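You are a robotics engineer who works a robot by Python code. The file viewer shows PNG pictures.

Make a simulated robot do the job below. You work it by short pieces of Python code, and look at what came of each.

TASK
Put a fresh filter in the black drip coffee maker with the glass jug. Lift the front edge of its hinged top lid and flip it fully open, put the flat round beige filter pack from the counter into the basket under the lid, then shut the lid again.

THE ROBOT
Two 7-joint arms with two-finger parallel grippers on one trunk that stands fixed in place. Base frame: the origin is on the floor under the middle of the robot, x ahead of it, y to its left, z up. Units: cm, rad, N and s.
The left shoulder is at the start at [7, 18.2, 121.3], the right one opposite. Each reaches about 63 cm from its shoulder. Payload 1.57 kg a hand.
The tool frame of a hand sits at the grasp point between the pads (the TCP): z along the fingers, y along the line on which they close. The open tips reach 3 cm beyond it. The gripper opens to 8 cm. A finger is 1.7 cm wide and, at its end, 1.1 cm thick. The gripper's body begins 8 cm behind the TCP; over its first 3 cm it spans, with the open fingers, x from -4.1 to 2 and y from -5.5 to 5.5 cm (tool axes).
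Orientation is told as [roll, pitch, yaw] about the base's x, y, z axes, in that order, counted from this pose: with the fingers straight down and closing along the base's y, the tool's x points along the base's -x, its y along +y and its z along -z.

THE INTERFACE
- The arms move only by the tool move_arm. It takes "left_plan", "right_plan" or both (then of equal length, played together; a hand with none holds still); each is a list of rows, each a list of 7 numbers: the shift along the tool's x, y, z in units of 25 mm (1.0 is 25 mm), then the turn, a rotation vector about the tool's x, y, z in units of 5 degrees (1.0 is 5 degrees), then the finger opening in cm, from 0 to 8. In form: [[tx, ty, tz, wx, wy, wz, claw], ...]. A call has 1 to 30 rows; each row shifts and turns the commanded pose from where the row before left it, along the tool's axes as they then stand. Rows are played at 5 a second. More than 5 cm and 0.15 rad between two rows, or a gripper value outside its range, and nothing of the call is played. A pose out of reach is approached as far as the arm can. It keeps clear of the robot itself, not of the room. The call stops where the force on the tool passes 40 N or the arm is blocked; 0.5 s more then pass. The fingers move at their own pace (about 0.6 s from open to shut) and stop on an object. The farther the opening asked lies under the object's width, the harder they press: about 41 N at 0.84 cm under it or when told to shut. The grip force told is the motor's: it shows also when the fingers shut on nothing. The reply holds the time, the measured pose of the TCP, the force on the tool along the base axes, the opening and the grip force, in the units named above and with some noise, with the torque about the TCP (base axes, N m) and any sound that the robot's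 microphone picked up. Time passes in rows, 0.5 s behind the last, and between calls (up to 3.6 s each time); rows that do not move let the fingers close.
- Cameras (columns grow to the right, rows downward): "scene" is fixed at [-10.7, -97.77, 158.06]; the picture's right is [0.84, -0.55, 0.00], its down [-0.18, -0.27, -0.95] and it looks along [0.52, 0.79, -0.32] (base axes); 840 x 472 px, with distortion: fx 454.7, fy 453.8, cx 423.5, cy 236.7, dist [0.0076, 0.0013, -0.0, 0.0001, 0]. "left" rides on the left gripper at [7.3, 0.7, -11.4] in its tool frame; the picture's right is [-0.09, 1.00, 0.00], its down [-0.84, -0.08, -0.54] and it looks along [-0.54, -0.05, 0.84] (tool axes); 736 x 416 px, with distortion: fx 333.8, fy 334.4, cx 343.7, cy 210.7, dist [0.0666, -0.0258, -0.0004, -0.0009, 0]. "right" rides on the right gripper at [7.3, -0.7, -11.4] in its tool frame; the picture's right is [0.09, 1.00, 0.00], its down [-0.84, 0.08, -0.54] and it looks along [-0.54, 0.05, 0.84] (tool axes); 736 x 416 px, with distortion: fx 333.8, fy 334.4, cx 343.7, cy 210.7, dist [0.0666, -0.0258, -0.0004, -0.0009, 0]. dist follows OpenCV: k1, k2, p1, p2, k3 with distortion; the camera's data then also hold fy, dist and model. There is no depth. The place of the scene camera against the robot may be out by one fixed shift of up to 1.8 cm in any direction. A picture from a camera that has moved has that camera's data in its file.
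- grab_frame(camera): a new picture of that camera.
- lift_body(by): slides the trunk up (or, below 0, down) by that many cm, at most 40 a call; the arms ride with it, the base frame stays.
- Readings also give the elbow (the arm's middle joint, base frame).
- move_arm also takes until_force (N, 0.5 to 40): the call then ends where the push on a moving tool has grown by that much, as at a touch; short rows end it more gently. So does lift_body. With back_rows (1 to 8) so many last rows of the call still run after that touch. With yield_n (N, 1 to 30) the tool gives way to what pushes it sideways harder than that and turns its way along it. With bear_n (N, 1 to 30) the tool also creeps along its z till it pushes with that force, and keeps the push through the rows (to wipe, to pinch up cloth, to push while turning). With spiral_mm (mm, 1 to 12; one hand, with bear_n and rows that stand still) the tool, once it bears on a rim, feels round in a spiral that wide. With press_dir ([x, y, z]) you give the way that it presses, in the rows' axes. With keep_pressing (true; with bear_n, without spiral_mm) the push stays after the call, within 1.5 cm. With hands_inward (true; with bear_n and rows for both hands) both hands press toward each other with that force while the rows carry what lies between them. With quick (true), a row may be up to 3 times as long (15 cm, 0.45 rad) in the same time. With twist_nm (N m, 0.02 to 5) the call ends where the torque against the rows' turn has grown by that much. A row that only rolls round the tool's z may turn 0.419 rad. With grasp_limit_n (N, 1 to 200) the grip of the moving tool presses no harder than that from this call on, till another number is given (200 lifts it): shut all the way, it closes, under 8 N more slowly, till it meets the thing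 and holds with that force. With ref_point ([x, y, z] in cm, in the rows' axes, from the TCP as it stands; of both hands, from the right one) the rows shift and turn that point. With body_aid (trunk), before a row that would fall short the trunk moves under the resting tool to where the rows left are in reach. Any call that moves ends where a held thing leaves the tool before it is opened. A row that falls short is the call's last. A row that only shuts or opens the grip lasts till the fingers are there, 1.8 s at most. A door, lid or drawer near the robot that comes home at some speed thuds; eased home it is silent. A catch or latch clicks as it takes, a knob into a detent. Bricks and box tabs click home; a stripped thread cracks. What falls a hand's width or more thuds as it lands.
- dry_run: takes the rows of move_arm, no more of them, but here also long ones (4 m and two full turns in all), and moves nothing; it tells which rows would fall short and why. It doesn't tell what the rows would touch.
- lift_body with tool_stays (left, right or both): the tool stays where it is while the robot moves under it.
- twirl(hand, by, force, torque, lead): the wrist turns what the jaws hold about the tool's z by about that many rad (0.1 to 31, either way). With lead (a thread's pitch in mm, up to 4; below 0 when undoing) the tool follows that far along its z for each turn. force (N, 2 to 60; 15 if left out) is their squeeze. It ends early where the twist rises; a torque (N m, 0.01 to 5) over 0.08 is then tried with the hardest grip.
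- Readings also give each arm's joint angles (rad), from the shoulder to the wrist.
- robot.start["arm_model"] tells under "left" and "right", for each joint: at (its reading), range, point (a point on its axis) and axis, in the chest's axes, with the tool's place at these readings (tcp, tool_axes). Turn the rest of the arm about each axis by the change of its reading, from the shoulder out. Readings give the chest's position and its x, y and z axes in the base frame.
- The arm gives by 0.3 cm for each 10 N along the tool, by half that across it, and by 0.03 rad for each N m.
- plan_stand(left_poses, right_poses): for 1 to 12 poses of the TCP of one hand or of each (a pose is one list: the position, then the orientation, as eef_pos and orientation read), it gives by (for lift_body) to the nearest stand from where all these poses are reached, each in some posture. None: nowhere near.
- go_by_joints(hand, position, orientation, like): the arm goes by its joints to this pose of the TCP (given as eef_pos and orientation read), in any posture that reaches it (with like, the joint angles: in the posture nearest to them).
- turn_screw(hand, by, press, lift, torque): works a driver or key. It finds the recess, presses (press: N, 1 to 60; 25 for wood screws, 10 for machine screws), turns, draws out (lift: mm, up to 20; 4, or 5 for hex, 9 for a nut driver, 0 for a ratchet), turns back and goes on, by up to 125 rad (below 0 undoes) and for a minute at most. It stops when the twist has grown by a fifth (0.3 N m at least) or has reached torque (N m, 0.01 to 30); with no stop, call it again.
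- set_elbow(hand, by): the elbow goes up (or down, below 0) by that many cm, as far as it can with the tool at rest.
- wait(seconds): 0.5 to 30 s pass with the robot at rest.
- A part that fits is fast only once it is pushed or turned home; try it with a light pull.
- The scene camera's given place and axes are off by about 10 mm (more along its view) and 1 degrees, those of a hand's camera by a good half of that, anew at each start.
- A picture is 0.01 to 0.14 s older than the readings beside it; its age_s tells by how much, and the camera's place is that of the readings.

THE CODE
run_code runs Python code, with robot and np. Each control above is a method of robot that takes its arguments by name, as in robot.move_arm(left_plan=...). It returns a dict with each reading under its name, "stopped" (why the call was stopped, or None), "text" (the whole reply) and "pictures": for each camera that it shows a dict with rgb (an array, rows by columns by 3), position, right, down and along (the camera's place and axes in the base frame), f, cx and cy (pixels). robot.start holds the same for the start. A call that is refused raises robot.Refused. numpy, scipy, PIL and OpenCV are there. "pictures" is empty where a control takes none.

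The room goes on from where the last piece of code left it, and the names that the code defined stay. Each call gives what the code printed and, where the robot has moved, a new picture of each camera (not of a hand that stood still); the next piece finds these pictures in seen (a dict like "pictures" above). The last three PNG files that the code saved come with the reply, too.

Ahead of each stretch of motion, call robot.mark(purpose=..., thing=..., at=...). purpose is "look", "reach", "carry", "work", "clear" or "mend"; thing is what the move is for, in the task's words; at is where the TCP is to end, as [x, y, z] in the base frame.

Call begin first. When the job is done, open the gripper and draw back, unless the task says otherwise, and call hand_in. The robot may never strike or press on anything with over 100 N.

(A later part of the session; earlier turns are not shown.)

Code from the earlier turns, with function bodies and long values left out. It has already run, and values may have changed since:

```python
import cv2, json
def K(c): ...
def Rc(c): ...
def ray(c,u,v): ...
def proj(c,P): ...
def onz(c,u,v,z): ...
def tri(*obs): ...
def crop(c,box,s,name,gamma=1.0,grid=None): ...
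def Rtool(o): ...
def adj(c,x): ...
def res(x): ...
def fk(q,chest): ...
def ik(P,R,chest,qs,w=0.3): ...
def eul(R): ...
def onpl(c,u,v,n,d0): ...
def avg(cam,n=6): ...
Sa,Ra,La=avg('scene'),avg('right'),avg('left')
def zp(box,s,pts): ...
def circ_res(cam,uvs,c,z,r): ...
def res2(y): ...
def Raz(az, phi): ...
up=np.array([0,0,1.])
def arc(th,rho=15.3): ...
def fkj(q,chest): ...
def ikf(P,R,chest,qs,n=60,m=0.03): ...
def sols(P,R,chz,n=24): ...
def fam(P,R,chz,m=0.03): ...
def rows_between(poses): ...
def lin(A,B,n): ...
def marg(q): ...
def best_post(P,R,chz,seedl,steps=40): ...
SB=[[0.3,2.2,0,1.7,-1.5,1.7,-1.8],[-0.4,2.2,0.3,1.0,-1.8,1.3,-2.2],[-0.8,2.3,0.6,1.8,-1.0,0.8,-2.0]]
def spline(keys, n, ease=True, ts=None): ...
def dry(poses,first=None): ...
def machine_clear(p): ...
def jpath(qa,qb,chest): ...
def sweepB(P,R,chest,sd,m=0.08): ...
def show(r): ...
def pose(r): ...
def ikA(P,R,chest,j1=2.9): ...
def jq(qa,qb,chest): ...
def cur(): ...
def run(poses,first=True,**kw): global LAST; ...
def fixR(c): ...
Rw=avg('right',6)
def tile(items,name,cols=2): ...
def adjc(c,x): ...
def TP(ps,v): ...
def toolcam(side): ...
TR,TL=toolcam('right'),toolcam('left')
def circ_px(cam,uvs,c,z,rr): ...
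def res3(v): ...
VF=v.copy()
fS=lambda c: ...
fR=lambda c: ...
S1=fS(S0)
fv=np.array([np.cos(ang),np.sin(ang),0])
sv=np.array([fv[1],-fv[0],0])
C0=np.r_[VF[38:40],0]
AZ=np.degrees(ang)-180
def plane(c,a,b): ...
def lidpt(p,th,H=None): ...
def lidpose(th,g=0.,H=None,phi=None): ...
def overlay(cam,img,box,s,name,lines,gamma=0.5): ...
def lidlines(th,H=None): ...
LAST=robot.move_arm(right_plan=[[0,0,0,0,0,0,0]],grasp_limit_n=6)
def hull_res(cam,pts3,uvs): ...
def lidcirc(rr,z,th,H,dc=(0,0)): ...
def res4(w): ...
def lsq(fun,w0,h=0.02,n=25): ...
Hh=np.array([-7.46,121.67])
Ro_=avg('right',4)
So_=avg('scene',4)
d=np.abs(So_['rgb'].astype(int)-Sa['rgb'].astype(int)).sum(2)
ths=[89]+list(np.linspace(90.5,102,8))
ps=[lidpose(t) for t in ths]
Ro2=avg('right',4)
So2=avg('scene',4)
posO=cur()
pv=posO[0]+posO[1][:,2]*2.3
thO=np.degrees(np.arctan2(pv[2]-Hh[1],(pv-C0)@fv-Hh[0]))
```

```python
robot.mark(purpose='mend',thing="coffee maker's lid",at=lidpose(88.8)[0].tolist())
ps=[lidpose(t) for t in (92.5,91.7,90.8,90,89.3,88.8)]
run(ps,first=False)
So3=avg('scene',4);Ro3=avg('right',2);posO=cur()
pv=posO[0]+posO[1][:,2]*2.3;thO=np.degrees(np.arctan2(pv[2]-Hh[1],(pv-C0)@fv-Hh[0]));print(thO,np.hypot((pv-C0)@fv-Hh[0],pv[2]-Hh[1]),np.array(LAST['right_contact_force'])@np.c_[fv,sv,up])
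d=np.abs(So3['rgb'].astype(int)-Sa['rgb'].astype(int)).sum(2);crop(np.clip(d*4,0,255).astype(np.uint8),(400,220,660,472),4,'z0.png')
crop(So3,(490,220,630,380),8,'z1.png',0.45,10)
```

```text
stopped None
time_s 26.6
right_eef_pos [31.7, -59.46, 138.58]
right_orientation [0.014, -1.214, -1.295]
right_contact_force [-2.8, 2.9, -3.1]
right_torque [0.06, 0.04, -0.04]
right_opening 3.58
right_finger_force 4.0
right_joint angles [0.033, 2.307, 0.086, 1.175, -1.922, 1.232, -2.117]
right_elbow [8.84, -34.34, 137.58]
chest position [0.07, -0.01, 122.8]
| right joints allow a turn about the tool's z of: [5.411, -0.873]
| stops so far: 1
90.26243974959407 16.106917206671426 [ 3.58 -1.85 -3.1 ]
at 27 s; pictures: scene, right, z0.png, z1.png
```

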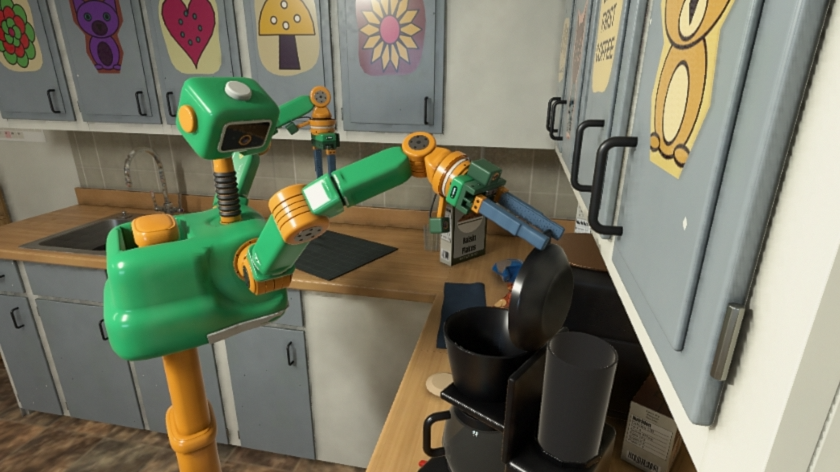

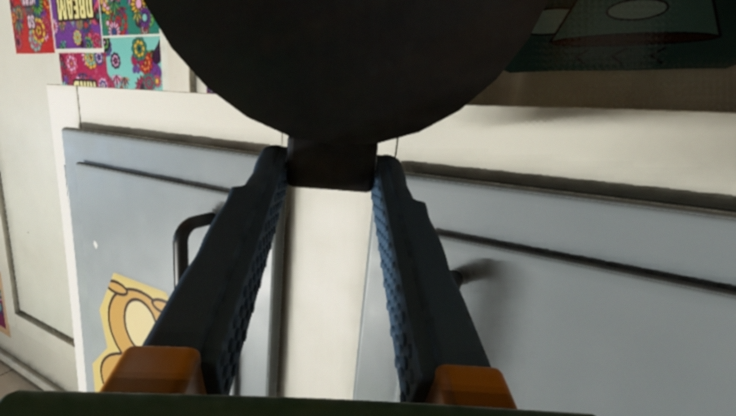

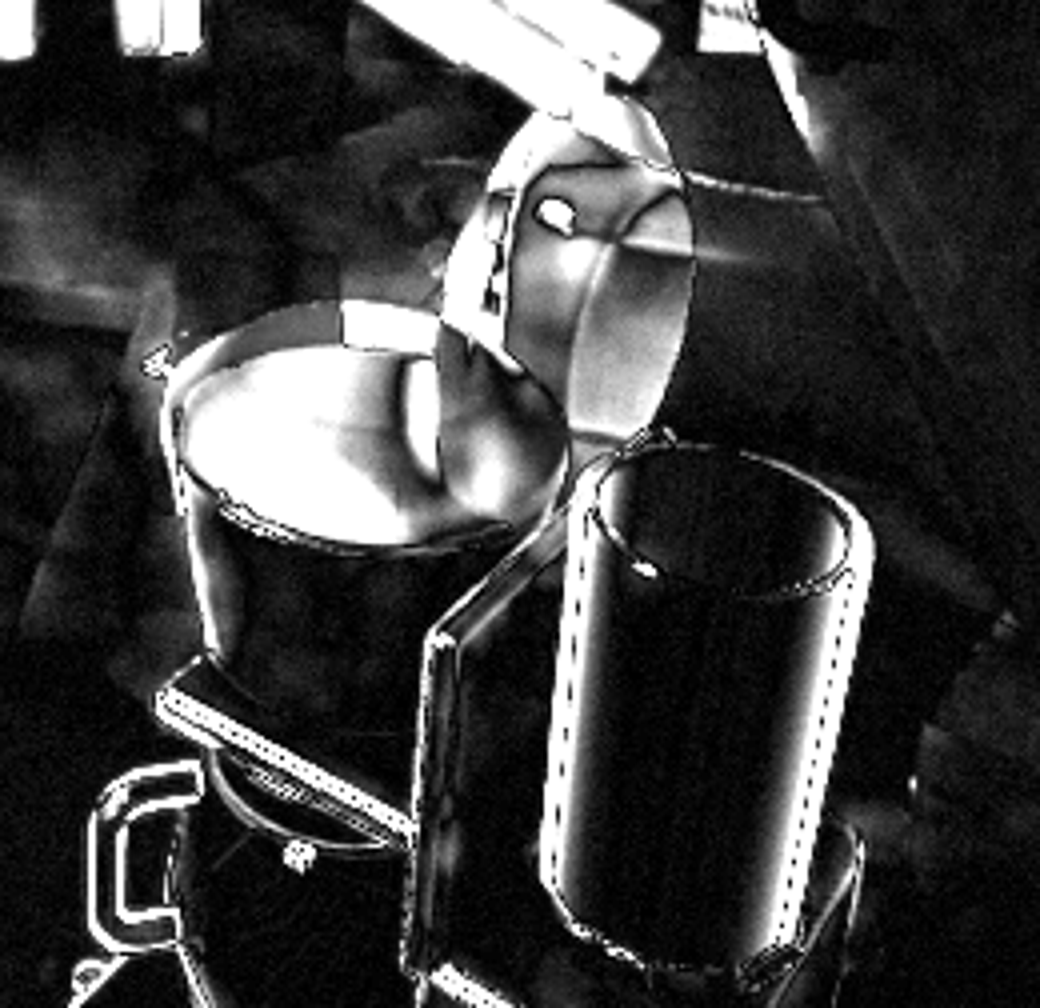

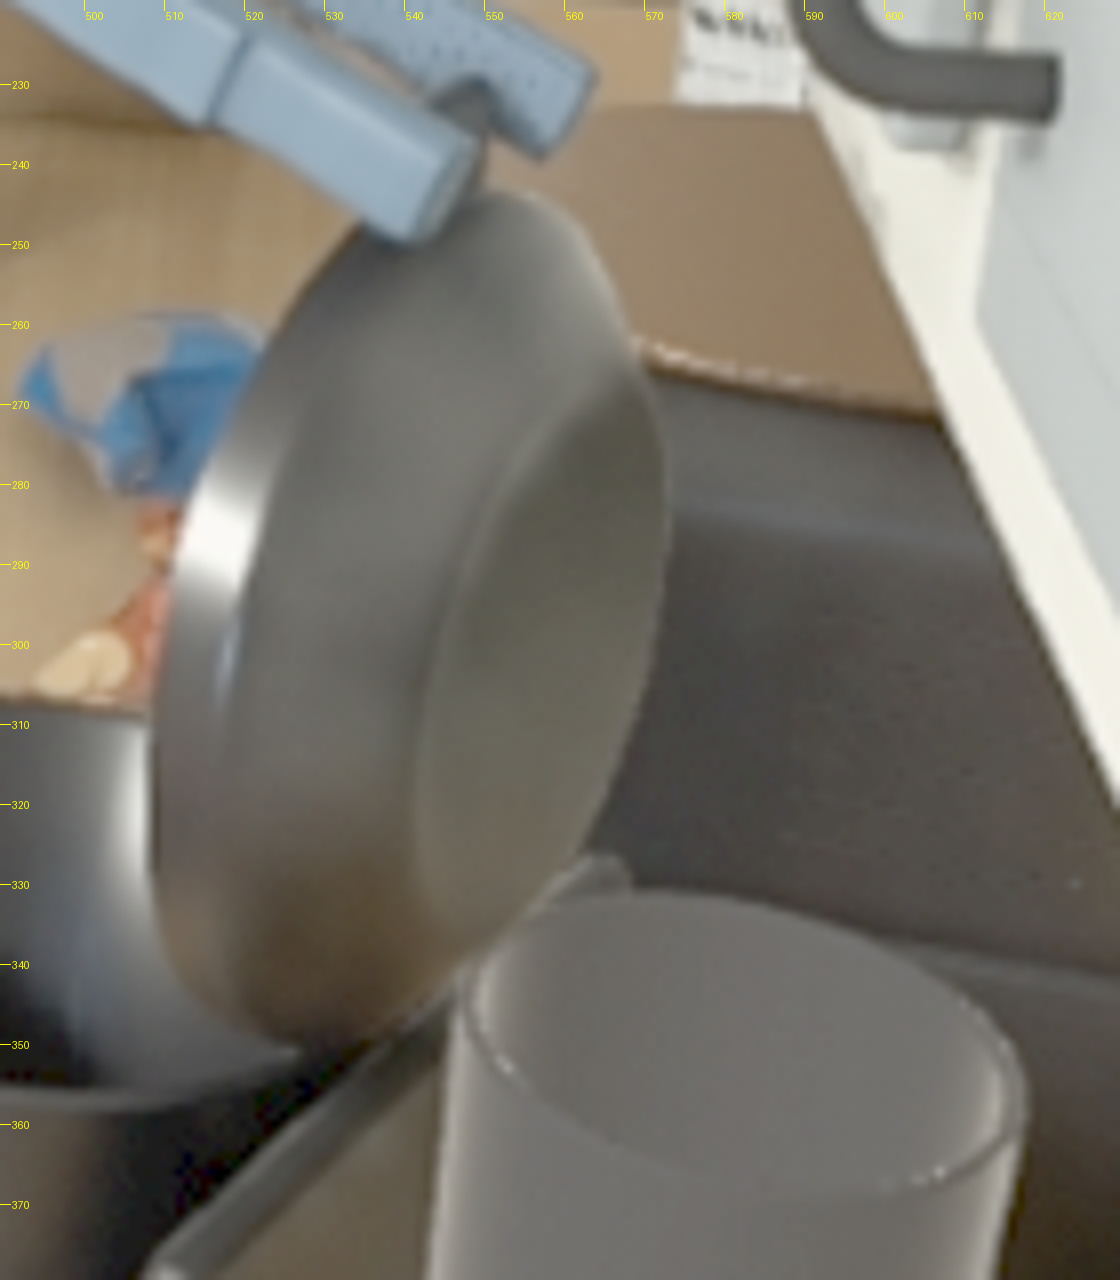

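```python
c=cur();dv=fv*0.45-up*0.04
ps=[(c[0],c[1],0),(c[0]+dv*.5,c[1],0),(c[0]+dv,c[1],0),(c[0]+dv,c[1],0)]
run(ps,first=False);print(np.array(LAST['right_contact_force'])@np.c_[fv,sv,up])
if abs(np.array(LAST['right_contact_force'])@fv)<2.2:
    robot.mark(purpose='clear',thing="coffee maker's lid",at=cur()[0].tolist())
    LAST=robot.move_arm(right_plan=[[0,0,0,0,0,0,5.0]]);show(LAST)
So4=avg('scene',4);Ro4=avg('right',2)
d=np.abs(So4['rgb'].astype(int)-Sa['rgb'].astype(int)).sum(2);crop(np.clip(d*4,0,255).astype(np.uint8),(400,220,660,472),4,'z0.png')
crop(So4,(490,220,630,380),8,'z1.png',0.45,10)
```

```text
stopped None
time_s 27.3
right_eef_pos [31.62, -59.13, 138.63]
right_orientation [0.015, -1.214, -1.297]
right_contact_force [-2.8, 1.3, -2.3]
right_torque [0.06, 0.03, -0.01]
right_opening 3.59
right_finger_force 4.7
right_joint angles [0.056, 2.309, 0.075, 1.208, -1.927, 1.244, -2.101]
right_elbow [8.61, -34.35, 137.64]
chest position [-0.06, -0.18, 122.7]
| right joints allow a turn about the tool's z of: [5.236, -0.873]
| stops so far: 1
[ 2.05 -2.31 -2.3 ]
stopped None
time_s 29.6
right_eef_pos [31.6, -59.14, 138.58]
right_orientation [0.01, -1.216, -1.293]
right_contact_force [-0.2, 0.6, 0.6]
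right_torque [0.02, 0.04, 0.0]
right_opening 4.98
right_finger_force 0.1
right_joint angles [0.068, 2.309, 0.072, 1.215, -1.927, 1.25, -2.105]
right_elbow [8.35, -34.06, 137.37]
chest position [0.23, -0.13, 122.73]
| right joints allow a turn about the tool's z of: [5.411, -0.873]
| stops so far: 1
at 30 s; pictures: scene, right, z0.png, z1.png
```

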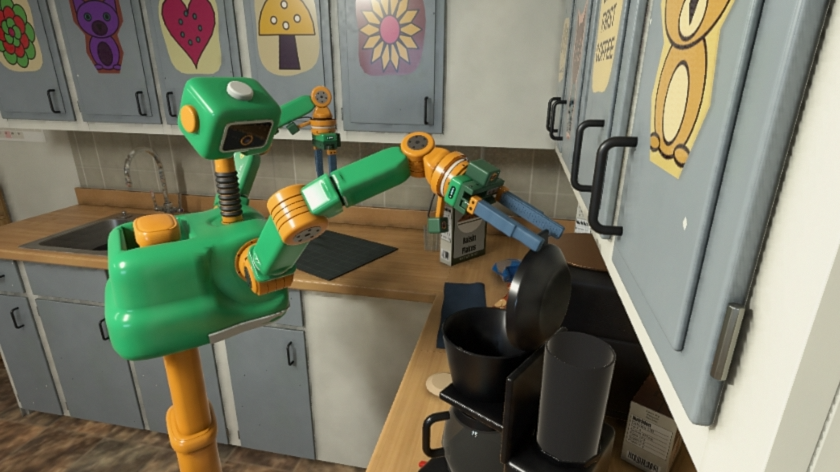

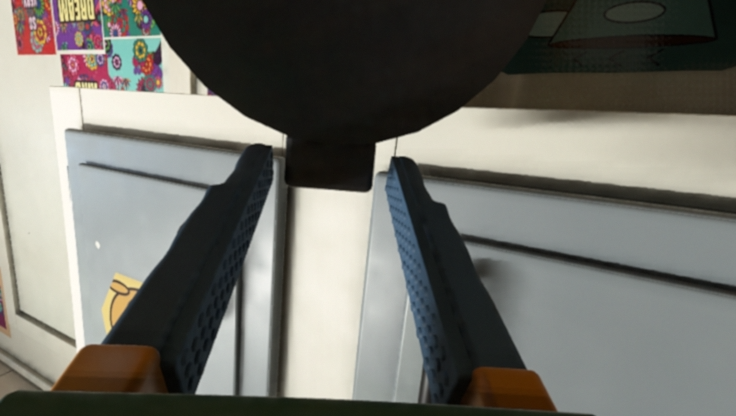

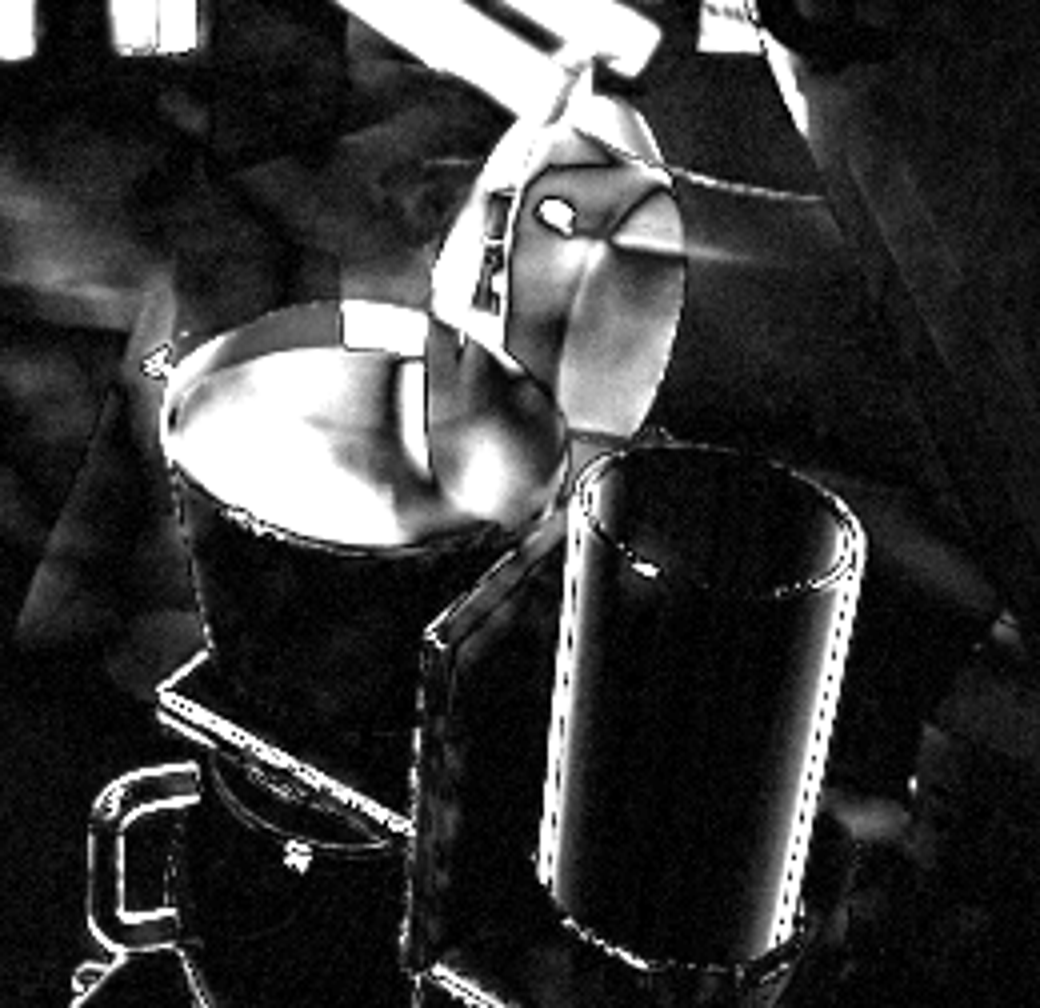

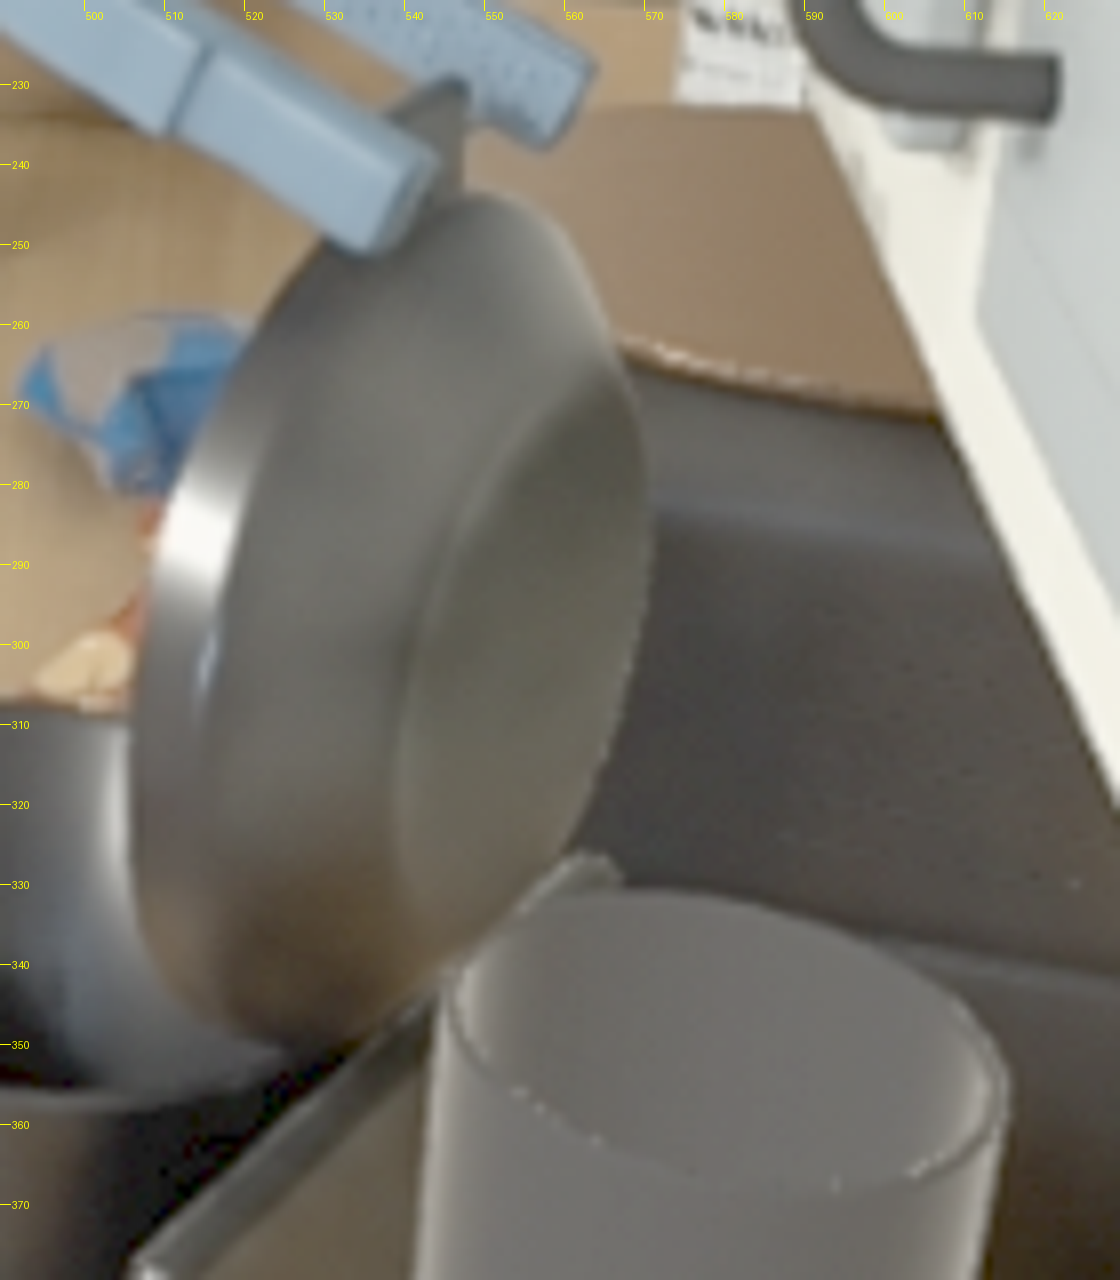

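```python
posOpen=cur();SoOpen=So4;RoOpen=Ro4
fL=lambda c:adjc(c,VF[12:18])
print('fryer handle',tri((fR(Ra),246,211),(fL(La),61,239)),'corner',onz(fR(Ra),172,156,93))
print('jug handle',tri((S1,427,418),(fR(Rw),240,42)))
PK=np.array([39.87,-30.15,91.71]);ZC=91.0
def hv(az): return np.array([np.cos(np.radians(az)),np.sin(np.radians(az)),0])
for az in (15,0,-20,-40):
    P=PK+hv(az)*1.8;P[2]=94.25
    print(az,best_post(P,Raz(az,70),122.7,SB))
c=cur()
def topack(az):
    G=PK+hv(az)*2.5;G[2]=98.8
    return [[*c[0],AZ-0.8,20.3,5],[*(c[0]+fv*6+up*0.6),AZ,27,6.5],[32.5,-42,131,-55,45,8],[37.5,-33,115,(az*2-55)/3,62,8],[*G,az,70,8]]
for az in (0,-20,-35):
    ps=spline(topack(az),22);G=ps[-1]
    print(az,dry(ps+[(G[0]-up*4.6,G[1],8)],c))
```

```text
fryer handle (array([ 57.58, -30.56,  95.86]), [0.17, 0.17]) corner [ 50.69 -41.53  93.  ]
jug handle (array([ 21.14, -50.28, 105.74]), [0.29, 0.29])
15 (np.float64(0.1197776661231238), array([ 1.87,  1.11, -2.39,  1.65, -1.57,  0.67, -2.88]))
0 (np.float64(0.5156661085814487), array([ 1.62,  1.17, -2.04,  1.7 , -1.83,  0.86, -2.49]))
-20 (np.float64(0.13098862168393044), array([-1.02,  2.42,  0.22,  1.72, -1.68,  0.46, -1.82]))
-40 (np.float64(0.08987862382570722), array([-1.06,  2.47,  0.28,  1.7 , -1.68,  0.61, -1.45]))
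0 every row is in reach
-20 every row is in reach
-35 every row is in reach
at 30 s; pictures: scene
```

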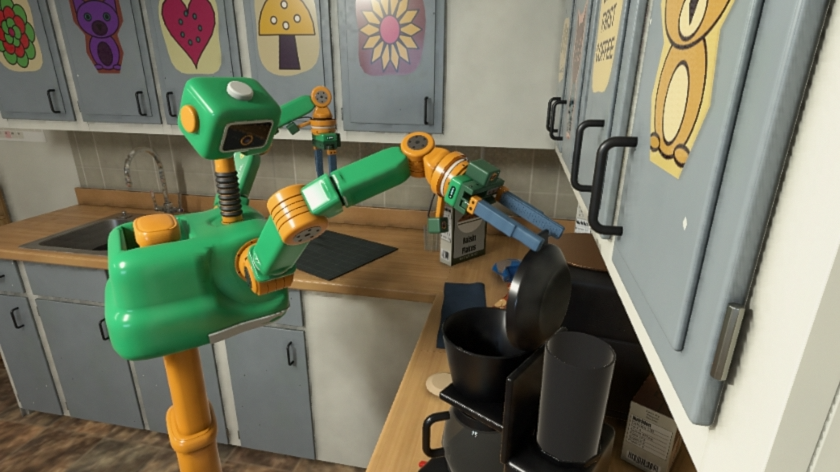

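```python
def handpts(p):
    w=p[2]/2+1.2
    L=[[x_,s_*w,z_] for s_ in(-1,1) for x_ in(-.9,.9) for z_ in(3,-2,-8)]+[[x_,y_,z_] for x_ in(-4.1,2) for y_ in(-5.5,5.5) for z_ in(-8,-11)]+[[9,y_,-11.4] for y_ in(-3,2)]+[[7,y_,-9] for y_ in(-3,2)]
    return p[0]+np.array(L)@p[1].T
def clr(p):
    Q=handpts(p);d=Q-C0;rh=np.hypot(d[:,0],d[:,1])
    return round(float(np.hypot(np.maximum(rh-8.5,0),np.maximum(Q[:,2]-121,0)).min()),1),round(float(np.hypot(np.hypot(Q[:,0]-50.7,Q[:,1]+41.5),np.maximum(Q[:,2]-124,0)).min()),1)
AZG=-20
ps=spline(topack(AZG),22);print([clr(p) for p in ps]);print([p[0].round(1).tolist() for p in ps[:6]])
robot.mark(purpose='reach',thing='filter pack',at=ps[-1][0].tolist())
run(ps,grasp_limit_n=12)
Rp=avg('right',6);Sp=avg('scene',4);posP=cur()
def packlines(c=None,z=None):
    c=PK if c is None else c;a=np.linspace(0,2*np.pi,61)
    return [np.c_[c[0]+rr*np.cos(a),c[1]+rr*np.sin(a),np.full(61,c[2]+dz)] for rr,dz in((4.33,0),(3.02,.75))]
overlay(fR(Rp),Rp,(180,0,480,220),4.5,'z0.png',packlines(),1.2);overlay(S1,Sp,(390,320,490,410),10,'z1.png',packlines(),.8)
```

```text
[(13.1, 23.6), (14.0, 24.0), (15.3, 24.4), (16.0, 24.3), (15.6, 23.0), (14.7, 21.3), (13.3, 19.4), (11.4, 17.2), (9.3, 15.2), (7.0, 13.3), (4.8, 12.2), (3.8, 12.0), (4.0, 12.4), (5.5, 13.1), (6.9, 13.8), (8.2, 14.4), (9.2, 13.8), (9.9, 13.0), (10.5, 12.3), (11.1, 11.5), (11.5, 10.9), (11.9, 10.3), (12.1, 9.8)]
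[[31.6, -59.1, 138.6], [31.0, -57.5, 138.9], [30.4, -55.6, 139.1], [29.9, -53.6, 139.2], [29.7, -51.5, 138.9], [29.7, -49.4, 138.0]]
stopped None
time_s 35.2
right_eef_pos [42.16, -31.06, 98.71]
right_orientation [-0.001, -0.347, -0.343]
right_contact_force [-0.3, -0.9, 0.5]
right_torque [0.02, -0.01, -0.01]
right_opening 7.8
right_finger_force 0.0
right_joint angles [-0.909, 2.253, 0.4, 1.751, -1.602, 0.726, -2.032]
right_elbow [19.75, -34.62, 130.26]
chest position [0.48, -0.2, 122.81]
| right joints allow a turn about the tool's z of: [5.061, -0.873]
| stops so far: 1
at 35 s; pictures: scene, right, z0.png, z1.png
```

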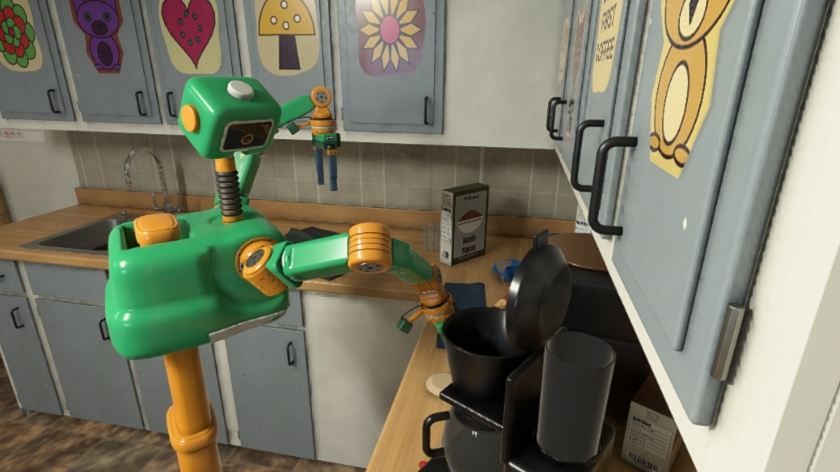

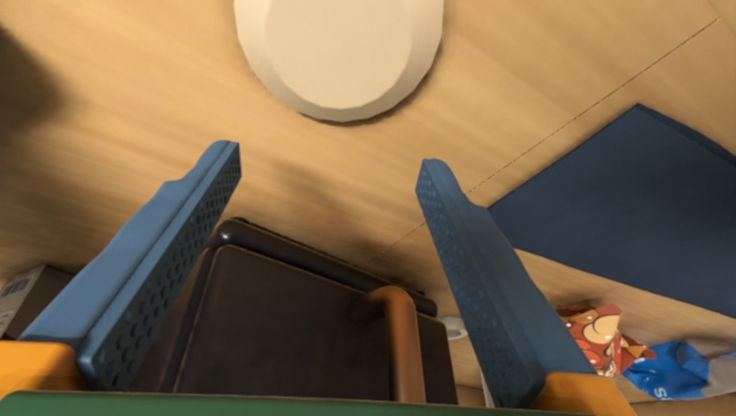

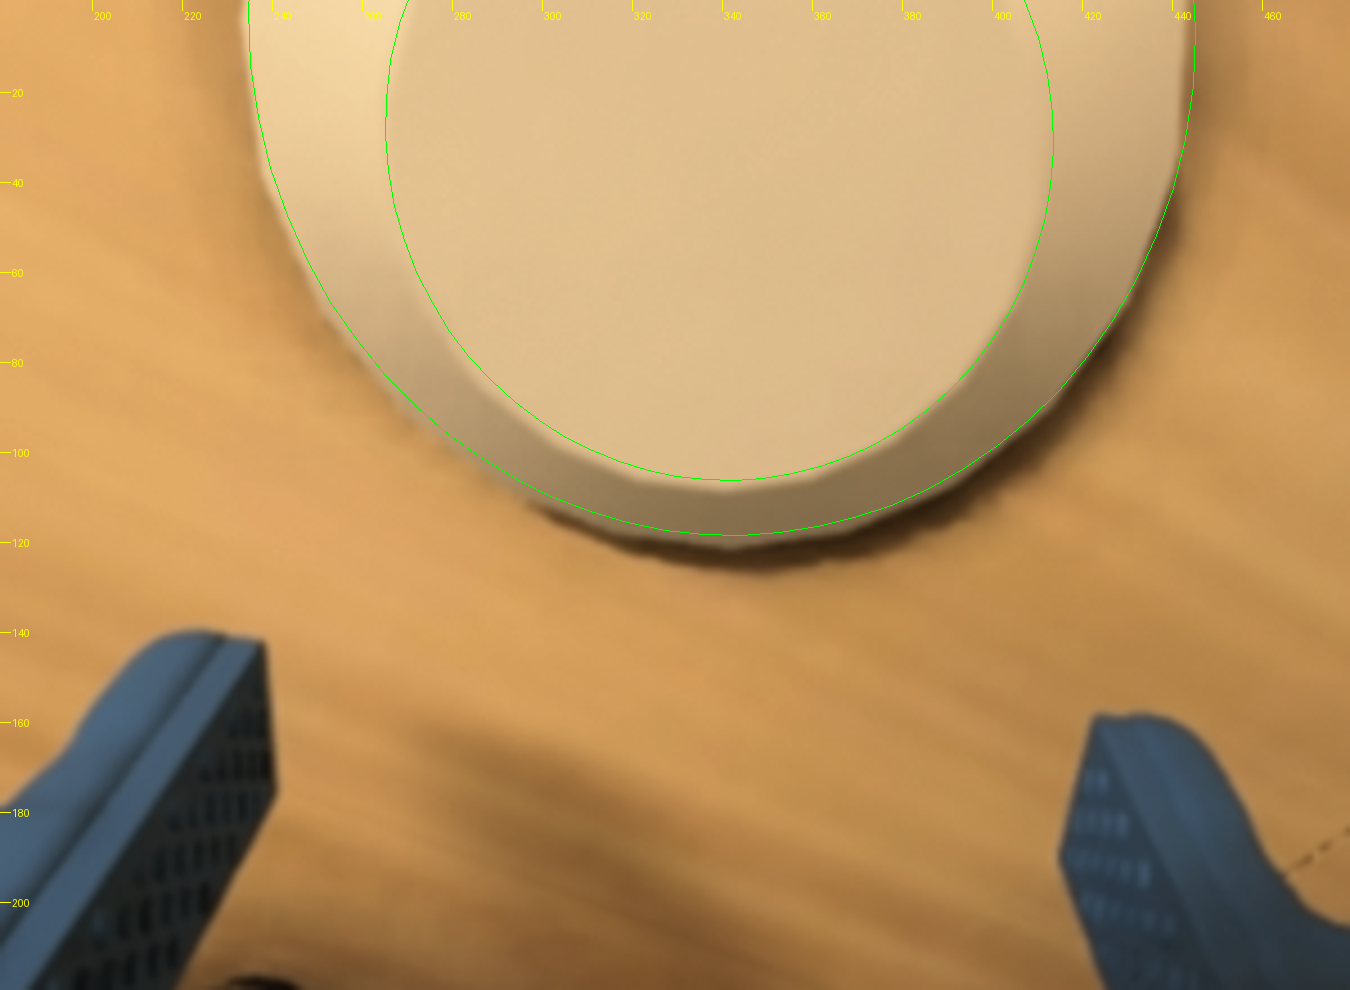

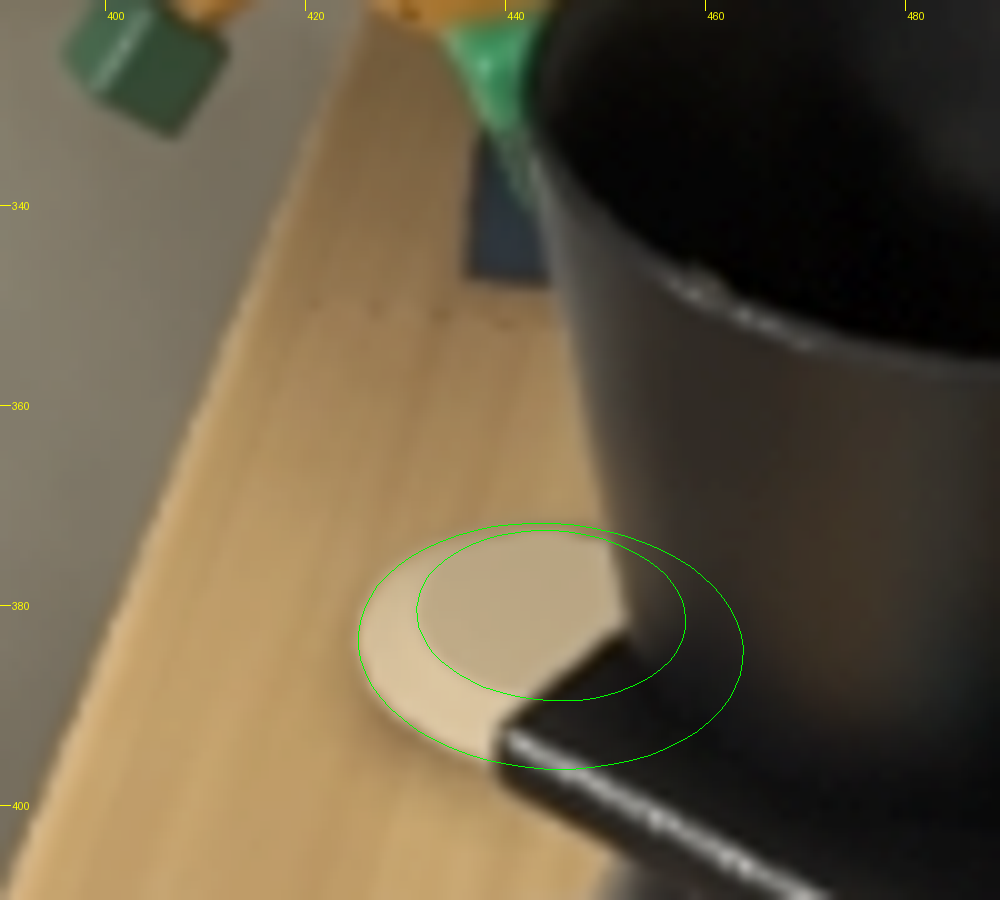

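```python
print([round(p[2],2) for p in ps])
g=cv2.GaussianBlur(Rp['rgb'].astype(np.float32),(0,0),0.8)
Po=zp((180,0),4.5,[(240,15),(262,180),(322,310),(410,420),(515,492),(620,533),(732,548),(850,532),(960,484),(1055,402),(1130,290),(1176,160),(1188,20)])
Pi=zp((180,0),4.5,[(385,140),(410,255),(465,358),(545,435),(635,478),(725,490),(815,478),(900,440),(975,370),(1030,265),(1050,140)])
def r5(w): return np.r_[circ_px(fR(Rp),Po,w[:2],w[2],w[3]),circ_px(fR(Rp),Pi,w[:2],w[2]+w[5],w[4]),(w[3]-4.36)/.04,(w[4]-3.04)/.04,(w[5]-.75)/.05]
w,sd,rr=lsq(r5,[39.9,-30.2,91.7,4.35,3.03,.75],h=0.005);print(w,sd,np.abs(rr).max())
PK2=w[:3].copy();RPK=w[3]
h=hv(AZG);yv=posP[1][:,1];print('pack rel TCP: along',(PK2-posP[0])@h,'side',(PK2-posP[0])@yv,'down',(PK2-posP[0])[2])
print('camera in tool',posP[1].T@(Rp['position']-posP[0]))
```

```text
[np.float64(5.0), np.float64(5.41), np.float64(5.89), np.float64(6.45), np.float64(6.7), np.float64(6.94), np.float64(7.2), np.float64(7.47), np.float64(7.75), np.float64(8.0), np.float64(8.0), np.float64(8.0), np.float64(8.0), np.float64(8.0), np.float64(8.0), np.float64(8.0), np.float64(8.0), np.float64(8.0), np.float64(8.0), np.float64(8.0), np.float64(8.0), np.float64(8.0), np.float64(8.0)]
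[ 40.01 -30.23  91.69   4.37   3.03   0.73] [0.07 0.02 0.12 0.03 0.03 0.04] 1.385066230977763
pack rel TCP: along -2.3080580396757457 side 0.06531341220335267 down -7.021394276352879
camera in tool [  7.18  -0.64 -11.54]
at 35 s; pictures: none, as the robot has not moved
```

```python
for uv in Po:
    d=onz(fR(Rp),*uv,PK2[2])-PK2;print(round(np.degrees(np.arctan2(d@yv,d@h)),1),round(np.hypot(d[0],d[1]),2),end=' | ')
crop(Rp,(225,0,455,130),6,'z0.png',2.0,20)
# basket from the scene picture
crop(Sp,(430,295,550,410),10,'z1.png',0.4,10)
```

```text
-101.2 4.4 | -82.4 4.41 | -65.0 4.39 | -46.3 4.4 | -28.2 4.36 | -11.0 4.36 | 6.7 4.38 | 25.4 4.39 | 43.8 4.4 | 62.1 4.36 | 80.3 4.33 | 97.3 4.33 | 113.0 4.36 |
at 35 s; pictures: z0.png, z1.png
```

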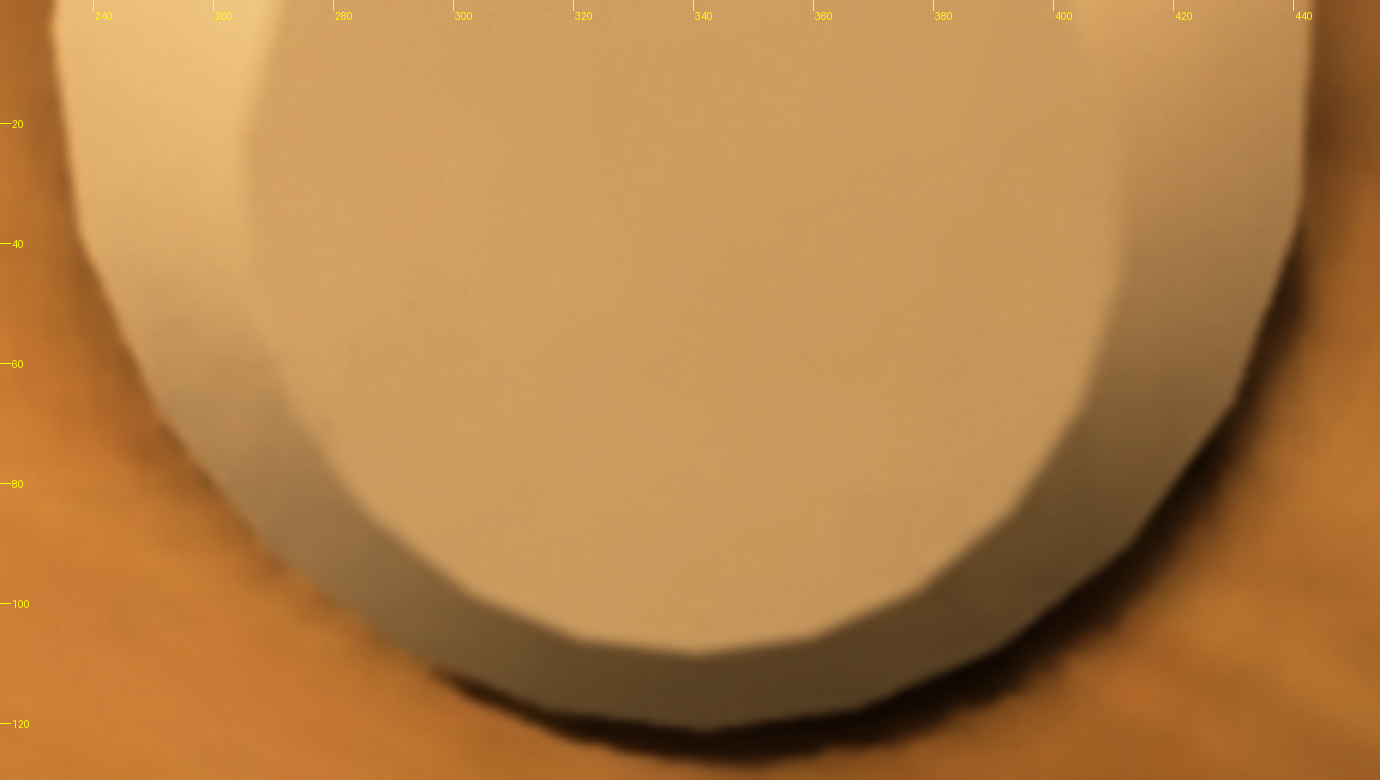

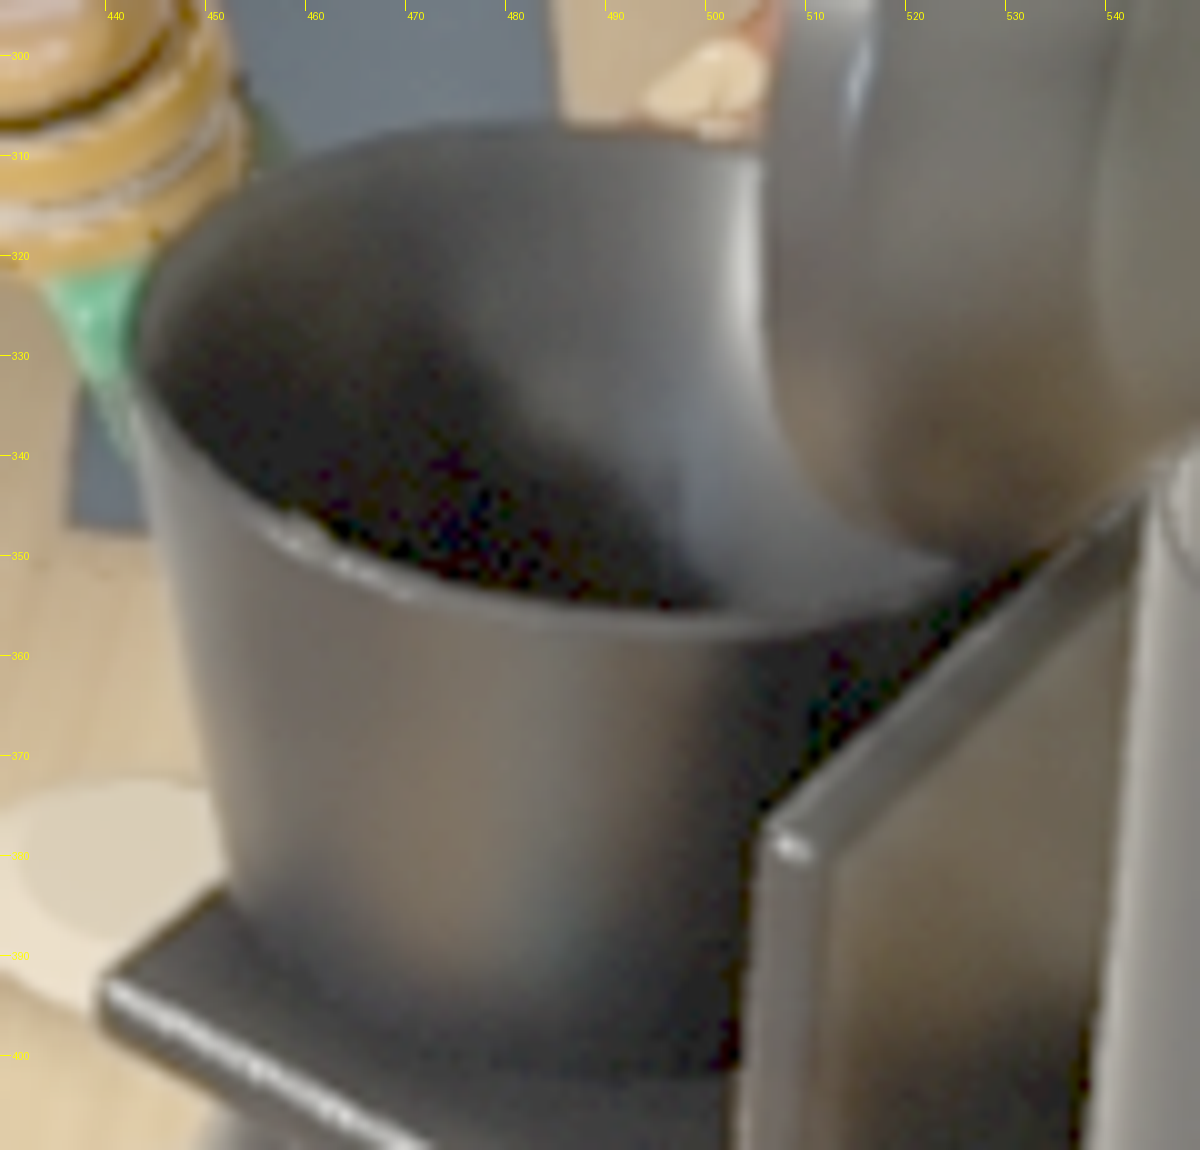

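```python
TRa=adjc(TR,VF[6:12])
def handcam(ps):
    c=dict(TRa);c['position']=ps[0]+ps[1]@TRa['position']
    for k in('right','down','along'):c[k]=ps[1]@TRa[k]
    return c
cp=handcam(posP)
def r6(w): return np.r_[circ_px(cp,Po,w[:2],w[2],w[3]),circ_px(cp,Pi,w[:2],w[2]+w[5],w[4]),(w[3]-4.36)/.04,(w[4]-3.04)/.04,(w[5]-.75)/.05]
w,sd,rr=lsq(r6,[39.9,-30.2,91.7,4.35,3.03,.75],h=0.005);print(w,sd)
PK3=w[:3].copy();AZG=-21.7;h=hv(AZG);Rg_=Raz(AZG,70)
def at(d,z): P=PK3+h*d;P[2]=PK3[2]+z;return P
ps=[posP,(at(2.35,6.2),Rg_,7.3),(at(2.35,5.4),Rg_,7.3),(at(2.35,4.6),Rg_,8),(at(2.35,3.9),Rg_,8),(at(2.33,3.3),Rg_,8),(at(2.25,2.85),Rg_,8),(at(2.08,2.6),Rg_,8),(at(1.88,2.53),Rg_,8)]
print(dry(ps),ps[-1][0])
robot.mark(purpose='reach',thing='filter pack',at=ps[-1][0].tolist())
run(ps,until_force=5)
Rq=avg('right',4);posQ=cur()
overlay(handcam(posQ),Rq,(180,0,480,220),4.5,'z0.png',packlines(PK3),1.2)
```

```text
[ 39.9  -30.27  91.51   4.37   3.03   0.73] [0.06 0.02 0.12 0.03 0.03 0.04]
every row is in reach [ 41.65 -30.97  94.04]
stopped stopped in row 8 (right hand): the force on the tool changed by as much as was asked; the commanded pose now lies on the row's line, as far along as the tool got
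time_s 38.2
right_eef_pos [42.05, -30.97, 94.14]
right_orientation [0.001, -0.352, -0.379]
right_contact_force [-0.9, 0.4, 1.9]
right_torque [-0.06, 0.06, -0.01]
right_opening 7.98
right_finger_force 0.0
right_joint angles [-1.091, 2.314, 0.389, 1.707, -1.765, 0.597, -1.815]
right_elbow [21.68, -33.73, 128.13]
chest position [0.43, -0.17, 122.81]
| right joints allow a turn about the tool's z of: [4.887, -1.222]
| stops so far: 1
| stopped in row 8 (right hand): the force on the tool changed by as much as was asked; the commanded pose now lies on the row's line, as far along as the tool got
at 38 s; pictures: scene, right, z0.png
```

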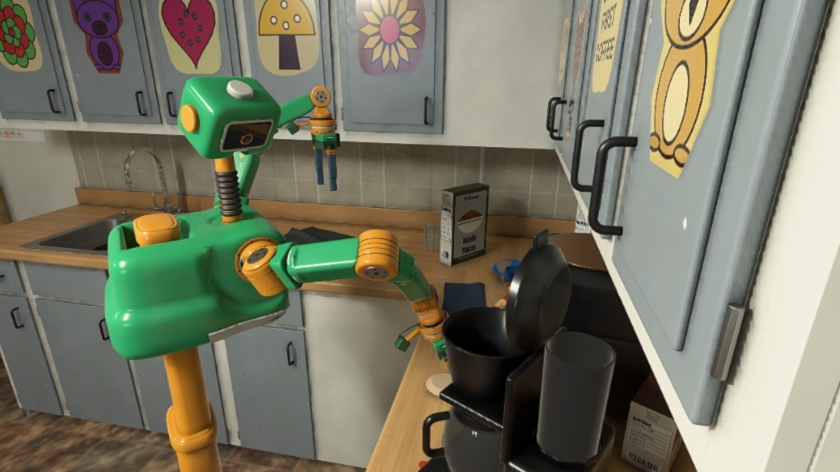

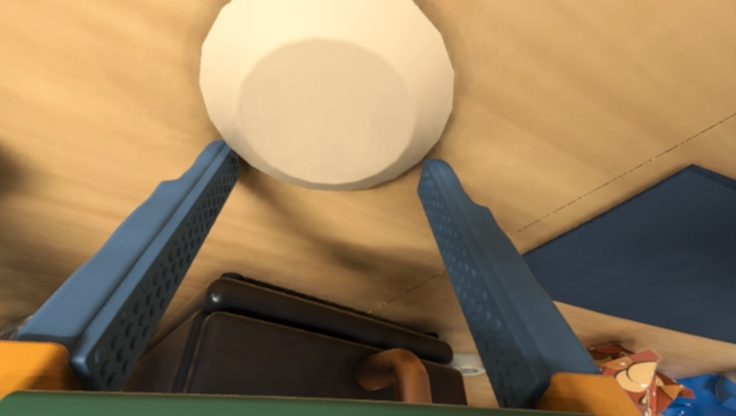

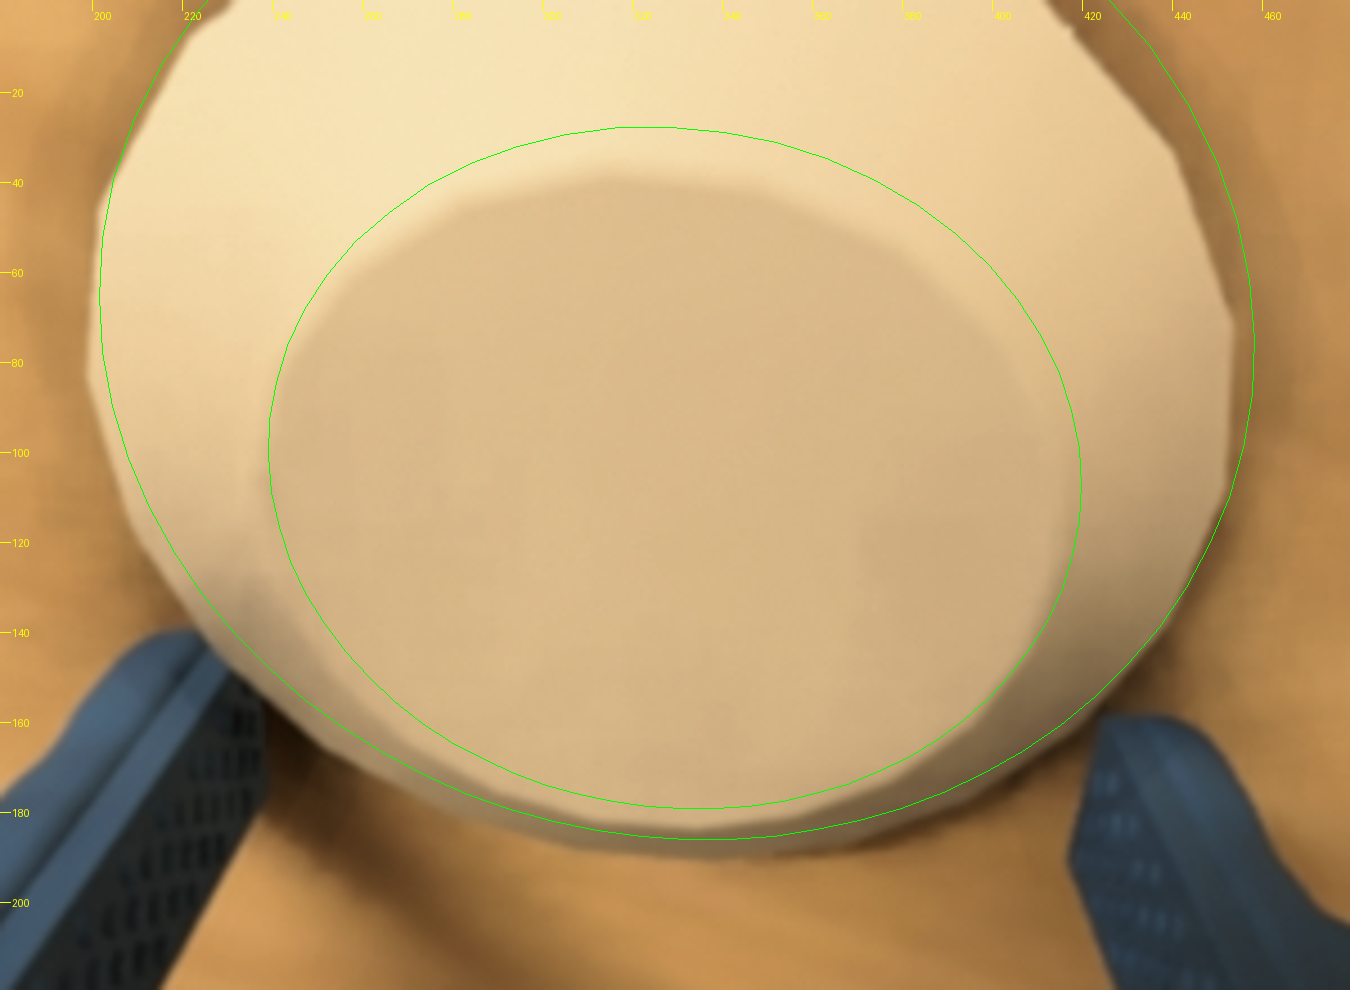

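```python
Qo=zp((180,0),4.5,[(190,35),(98,210),(86,375),(135,535),(220,655),(325,748),(450,812),(580,850),(715,860),(850,848),(975,803),(1085,728),(1170,622),(1227,485),(1234,322),(1175,152),(1072,30)])
Qi=zp((180,0),4.5,[(615,175),(765,190),(900,248),(455,205),(590,820),(700,828),(810,815),(905,778),(985,715),(490,788),(400,735)])
cq=handcam(posQ)
def r7(w): return np.r_[circ_px(cq,Qo,w[:2],w[2],w[3]),circ_px(cq,Qi,w[:2],w[2]+w[5],w[4])/2,(w[3]-4.37)/.03,(w[4]-3.03)/.04,(w[5]-.75)/.05,(w[2]-(posQ[0][2]-3.1+.75))/.1]
w,sd,rr=lsq(r7,[39.9,-30.2,91.7,4.35,3.03,.75],h=0.005);print(w,sd,np.abs(rr).max())
PK4=w[:3].copy();yv=posQ[1][:,1]
print('pack rel TCP: along',(PK4-posQ[0])@h,'side',(PK4-posQ[0])@yv,'down',(PK4-posQ[0])[2])
for uv in Qo:
    d=onz(cq,*uv,PK4[2]);e=d-PK4;print(round(np.degrees(np.arctan2(e@yv,e@h)),1),(posQ[1].T@(d-posQ[0])).round(2))
```

```text
[ 40.04 -30.43  91.66   4.35   3.01   0.73] [0.04 0.02 0.05 0.02 0.02 0.03] 1.2711001691809543
pack rel TCP: along -2.0621784660597875 side -0.24347304838226566 down -2.4771100169180897
-135.8 [ 5.73 -3.29  0.53]
-117.0 [ 4.64 -4.13  0.93]
-99.5 [ 3.47 -4.54  1.36]
-80.6 [ 2.13 -4.53  1.85]
-63.2 [ 0.96 -4.1   2.28]
-45.6 [-0.05 -3.34  2.66]
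-27.5 [-0.78 -2.23  2.92]
-9.3 [-1.19 -0.94  3.08]
9.2 [-1.19  0.45  3.08]
27.6 [-0.87  1.8   2.96]
45.6 [-0.11  2.91  2.68]
63.2 [0.93 3.69 2.3 ]
81.0 [2.15 4.05 1.85]
99.1 [3.43 4.05 1.38]
117.2 [4.66 3.63 0.93]
134.8 [5.67 2.85 0.56]
148.7 [6.26 2.01 0.34]
at 38 s; pictures: none, as the robot has not moved
```

```python
c=cur();dv=-h*0.37-yv*0.2+up*0.14
ps=[c,(c[0]+dv*np.array([.4,.4,1])-yv*0.08,c[1],8),(c[0]+dv,c[1],8),(c[0]+dv,c[1],8),(c[0]+dv,c[1],0)]
run(ps,grasp_limit_n=15)
Rr_=avg('right',4);posR=cur()
crop(Rr_,(180,0,480,220),4.5,'z0.png',1.2,20)
```

```text
stopped None
time_s 44.2
right_eef_pos [41.44, -30.96, 94.15]
right_orientation [-0.002, -0.353, -0.373]
right_contact_force [-1.0, -0.1, -0.1]
right_torque [0.0, -0.01, -0.01]
right_opening 2.1
right_finger_force 4.2
right_joint angles [-1.072, 2.304, 0.372, 1.733, -1.785, 0.599, -1.798]
right_elbow [21.61, -33.85, 128.13]
chest position [0.45, -0.19, 122.81]
| right joints allow a turn about the tool's z of: [4.887, -1.222]
| stops so far: 1
at 44 s; pictures: scene, right, z0.png
```

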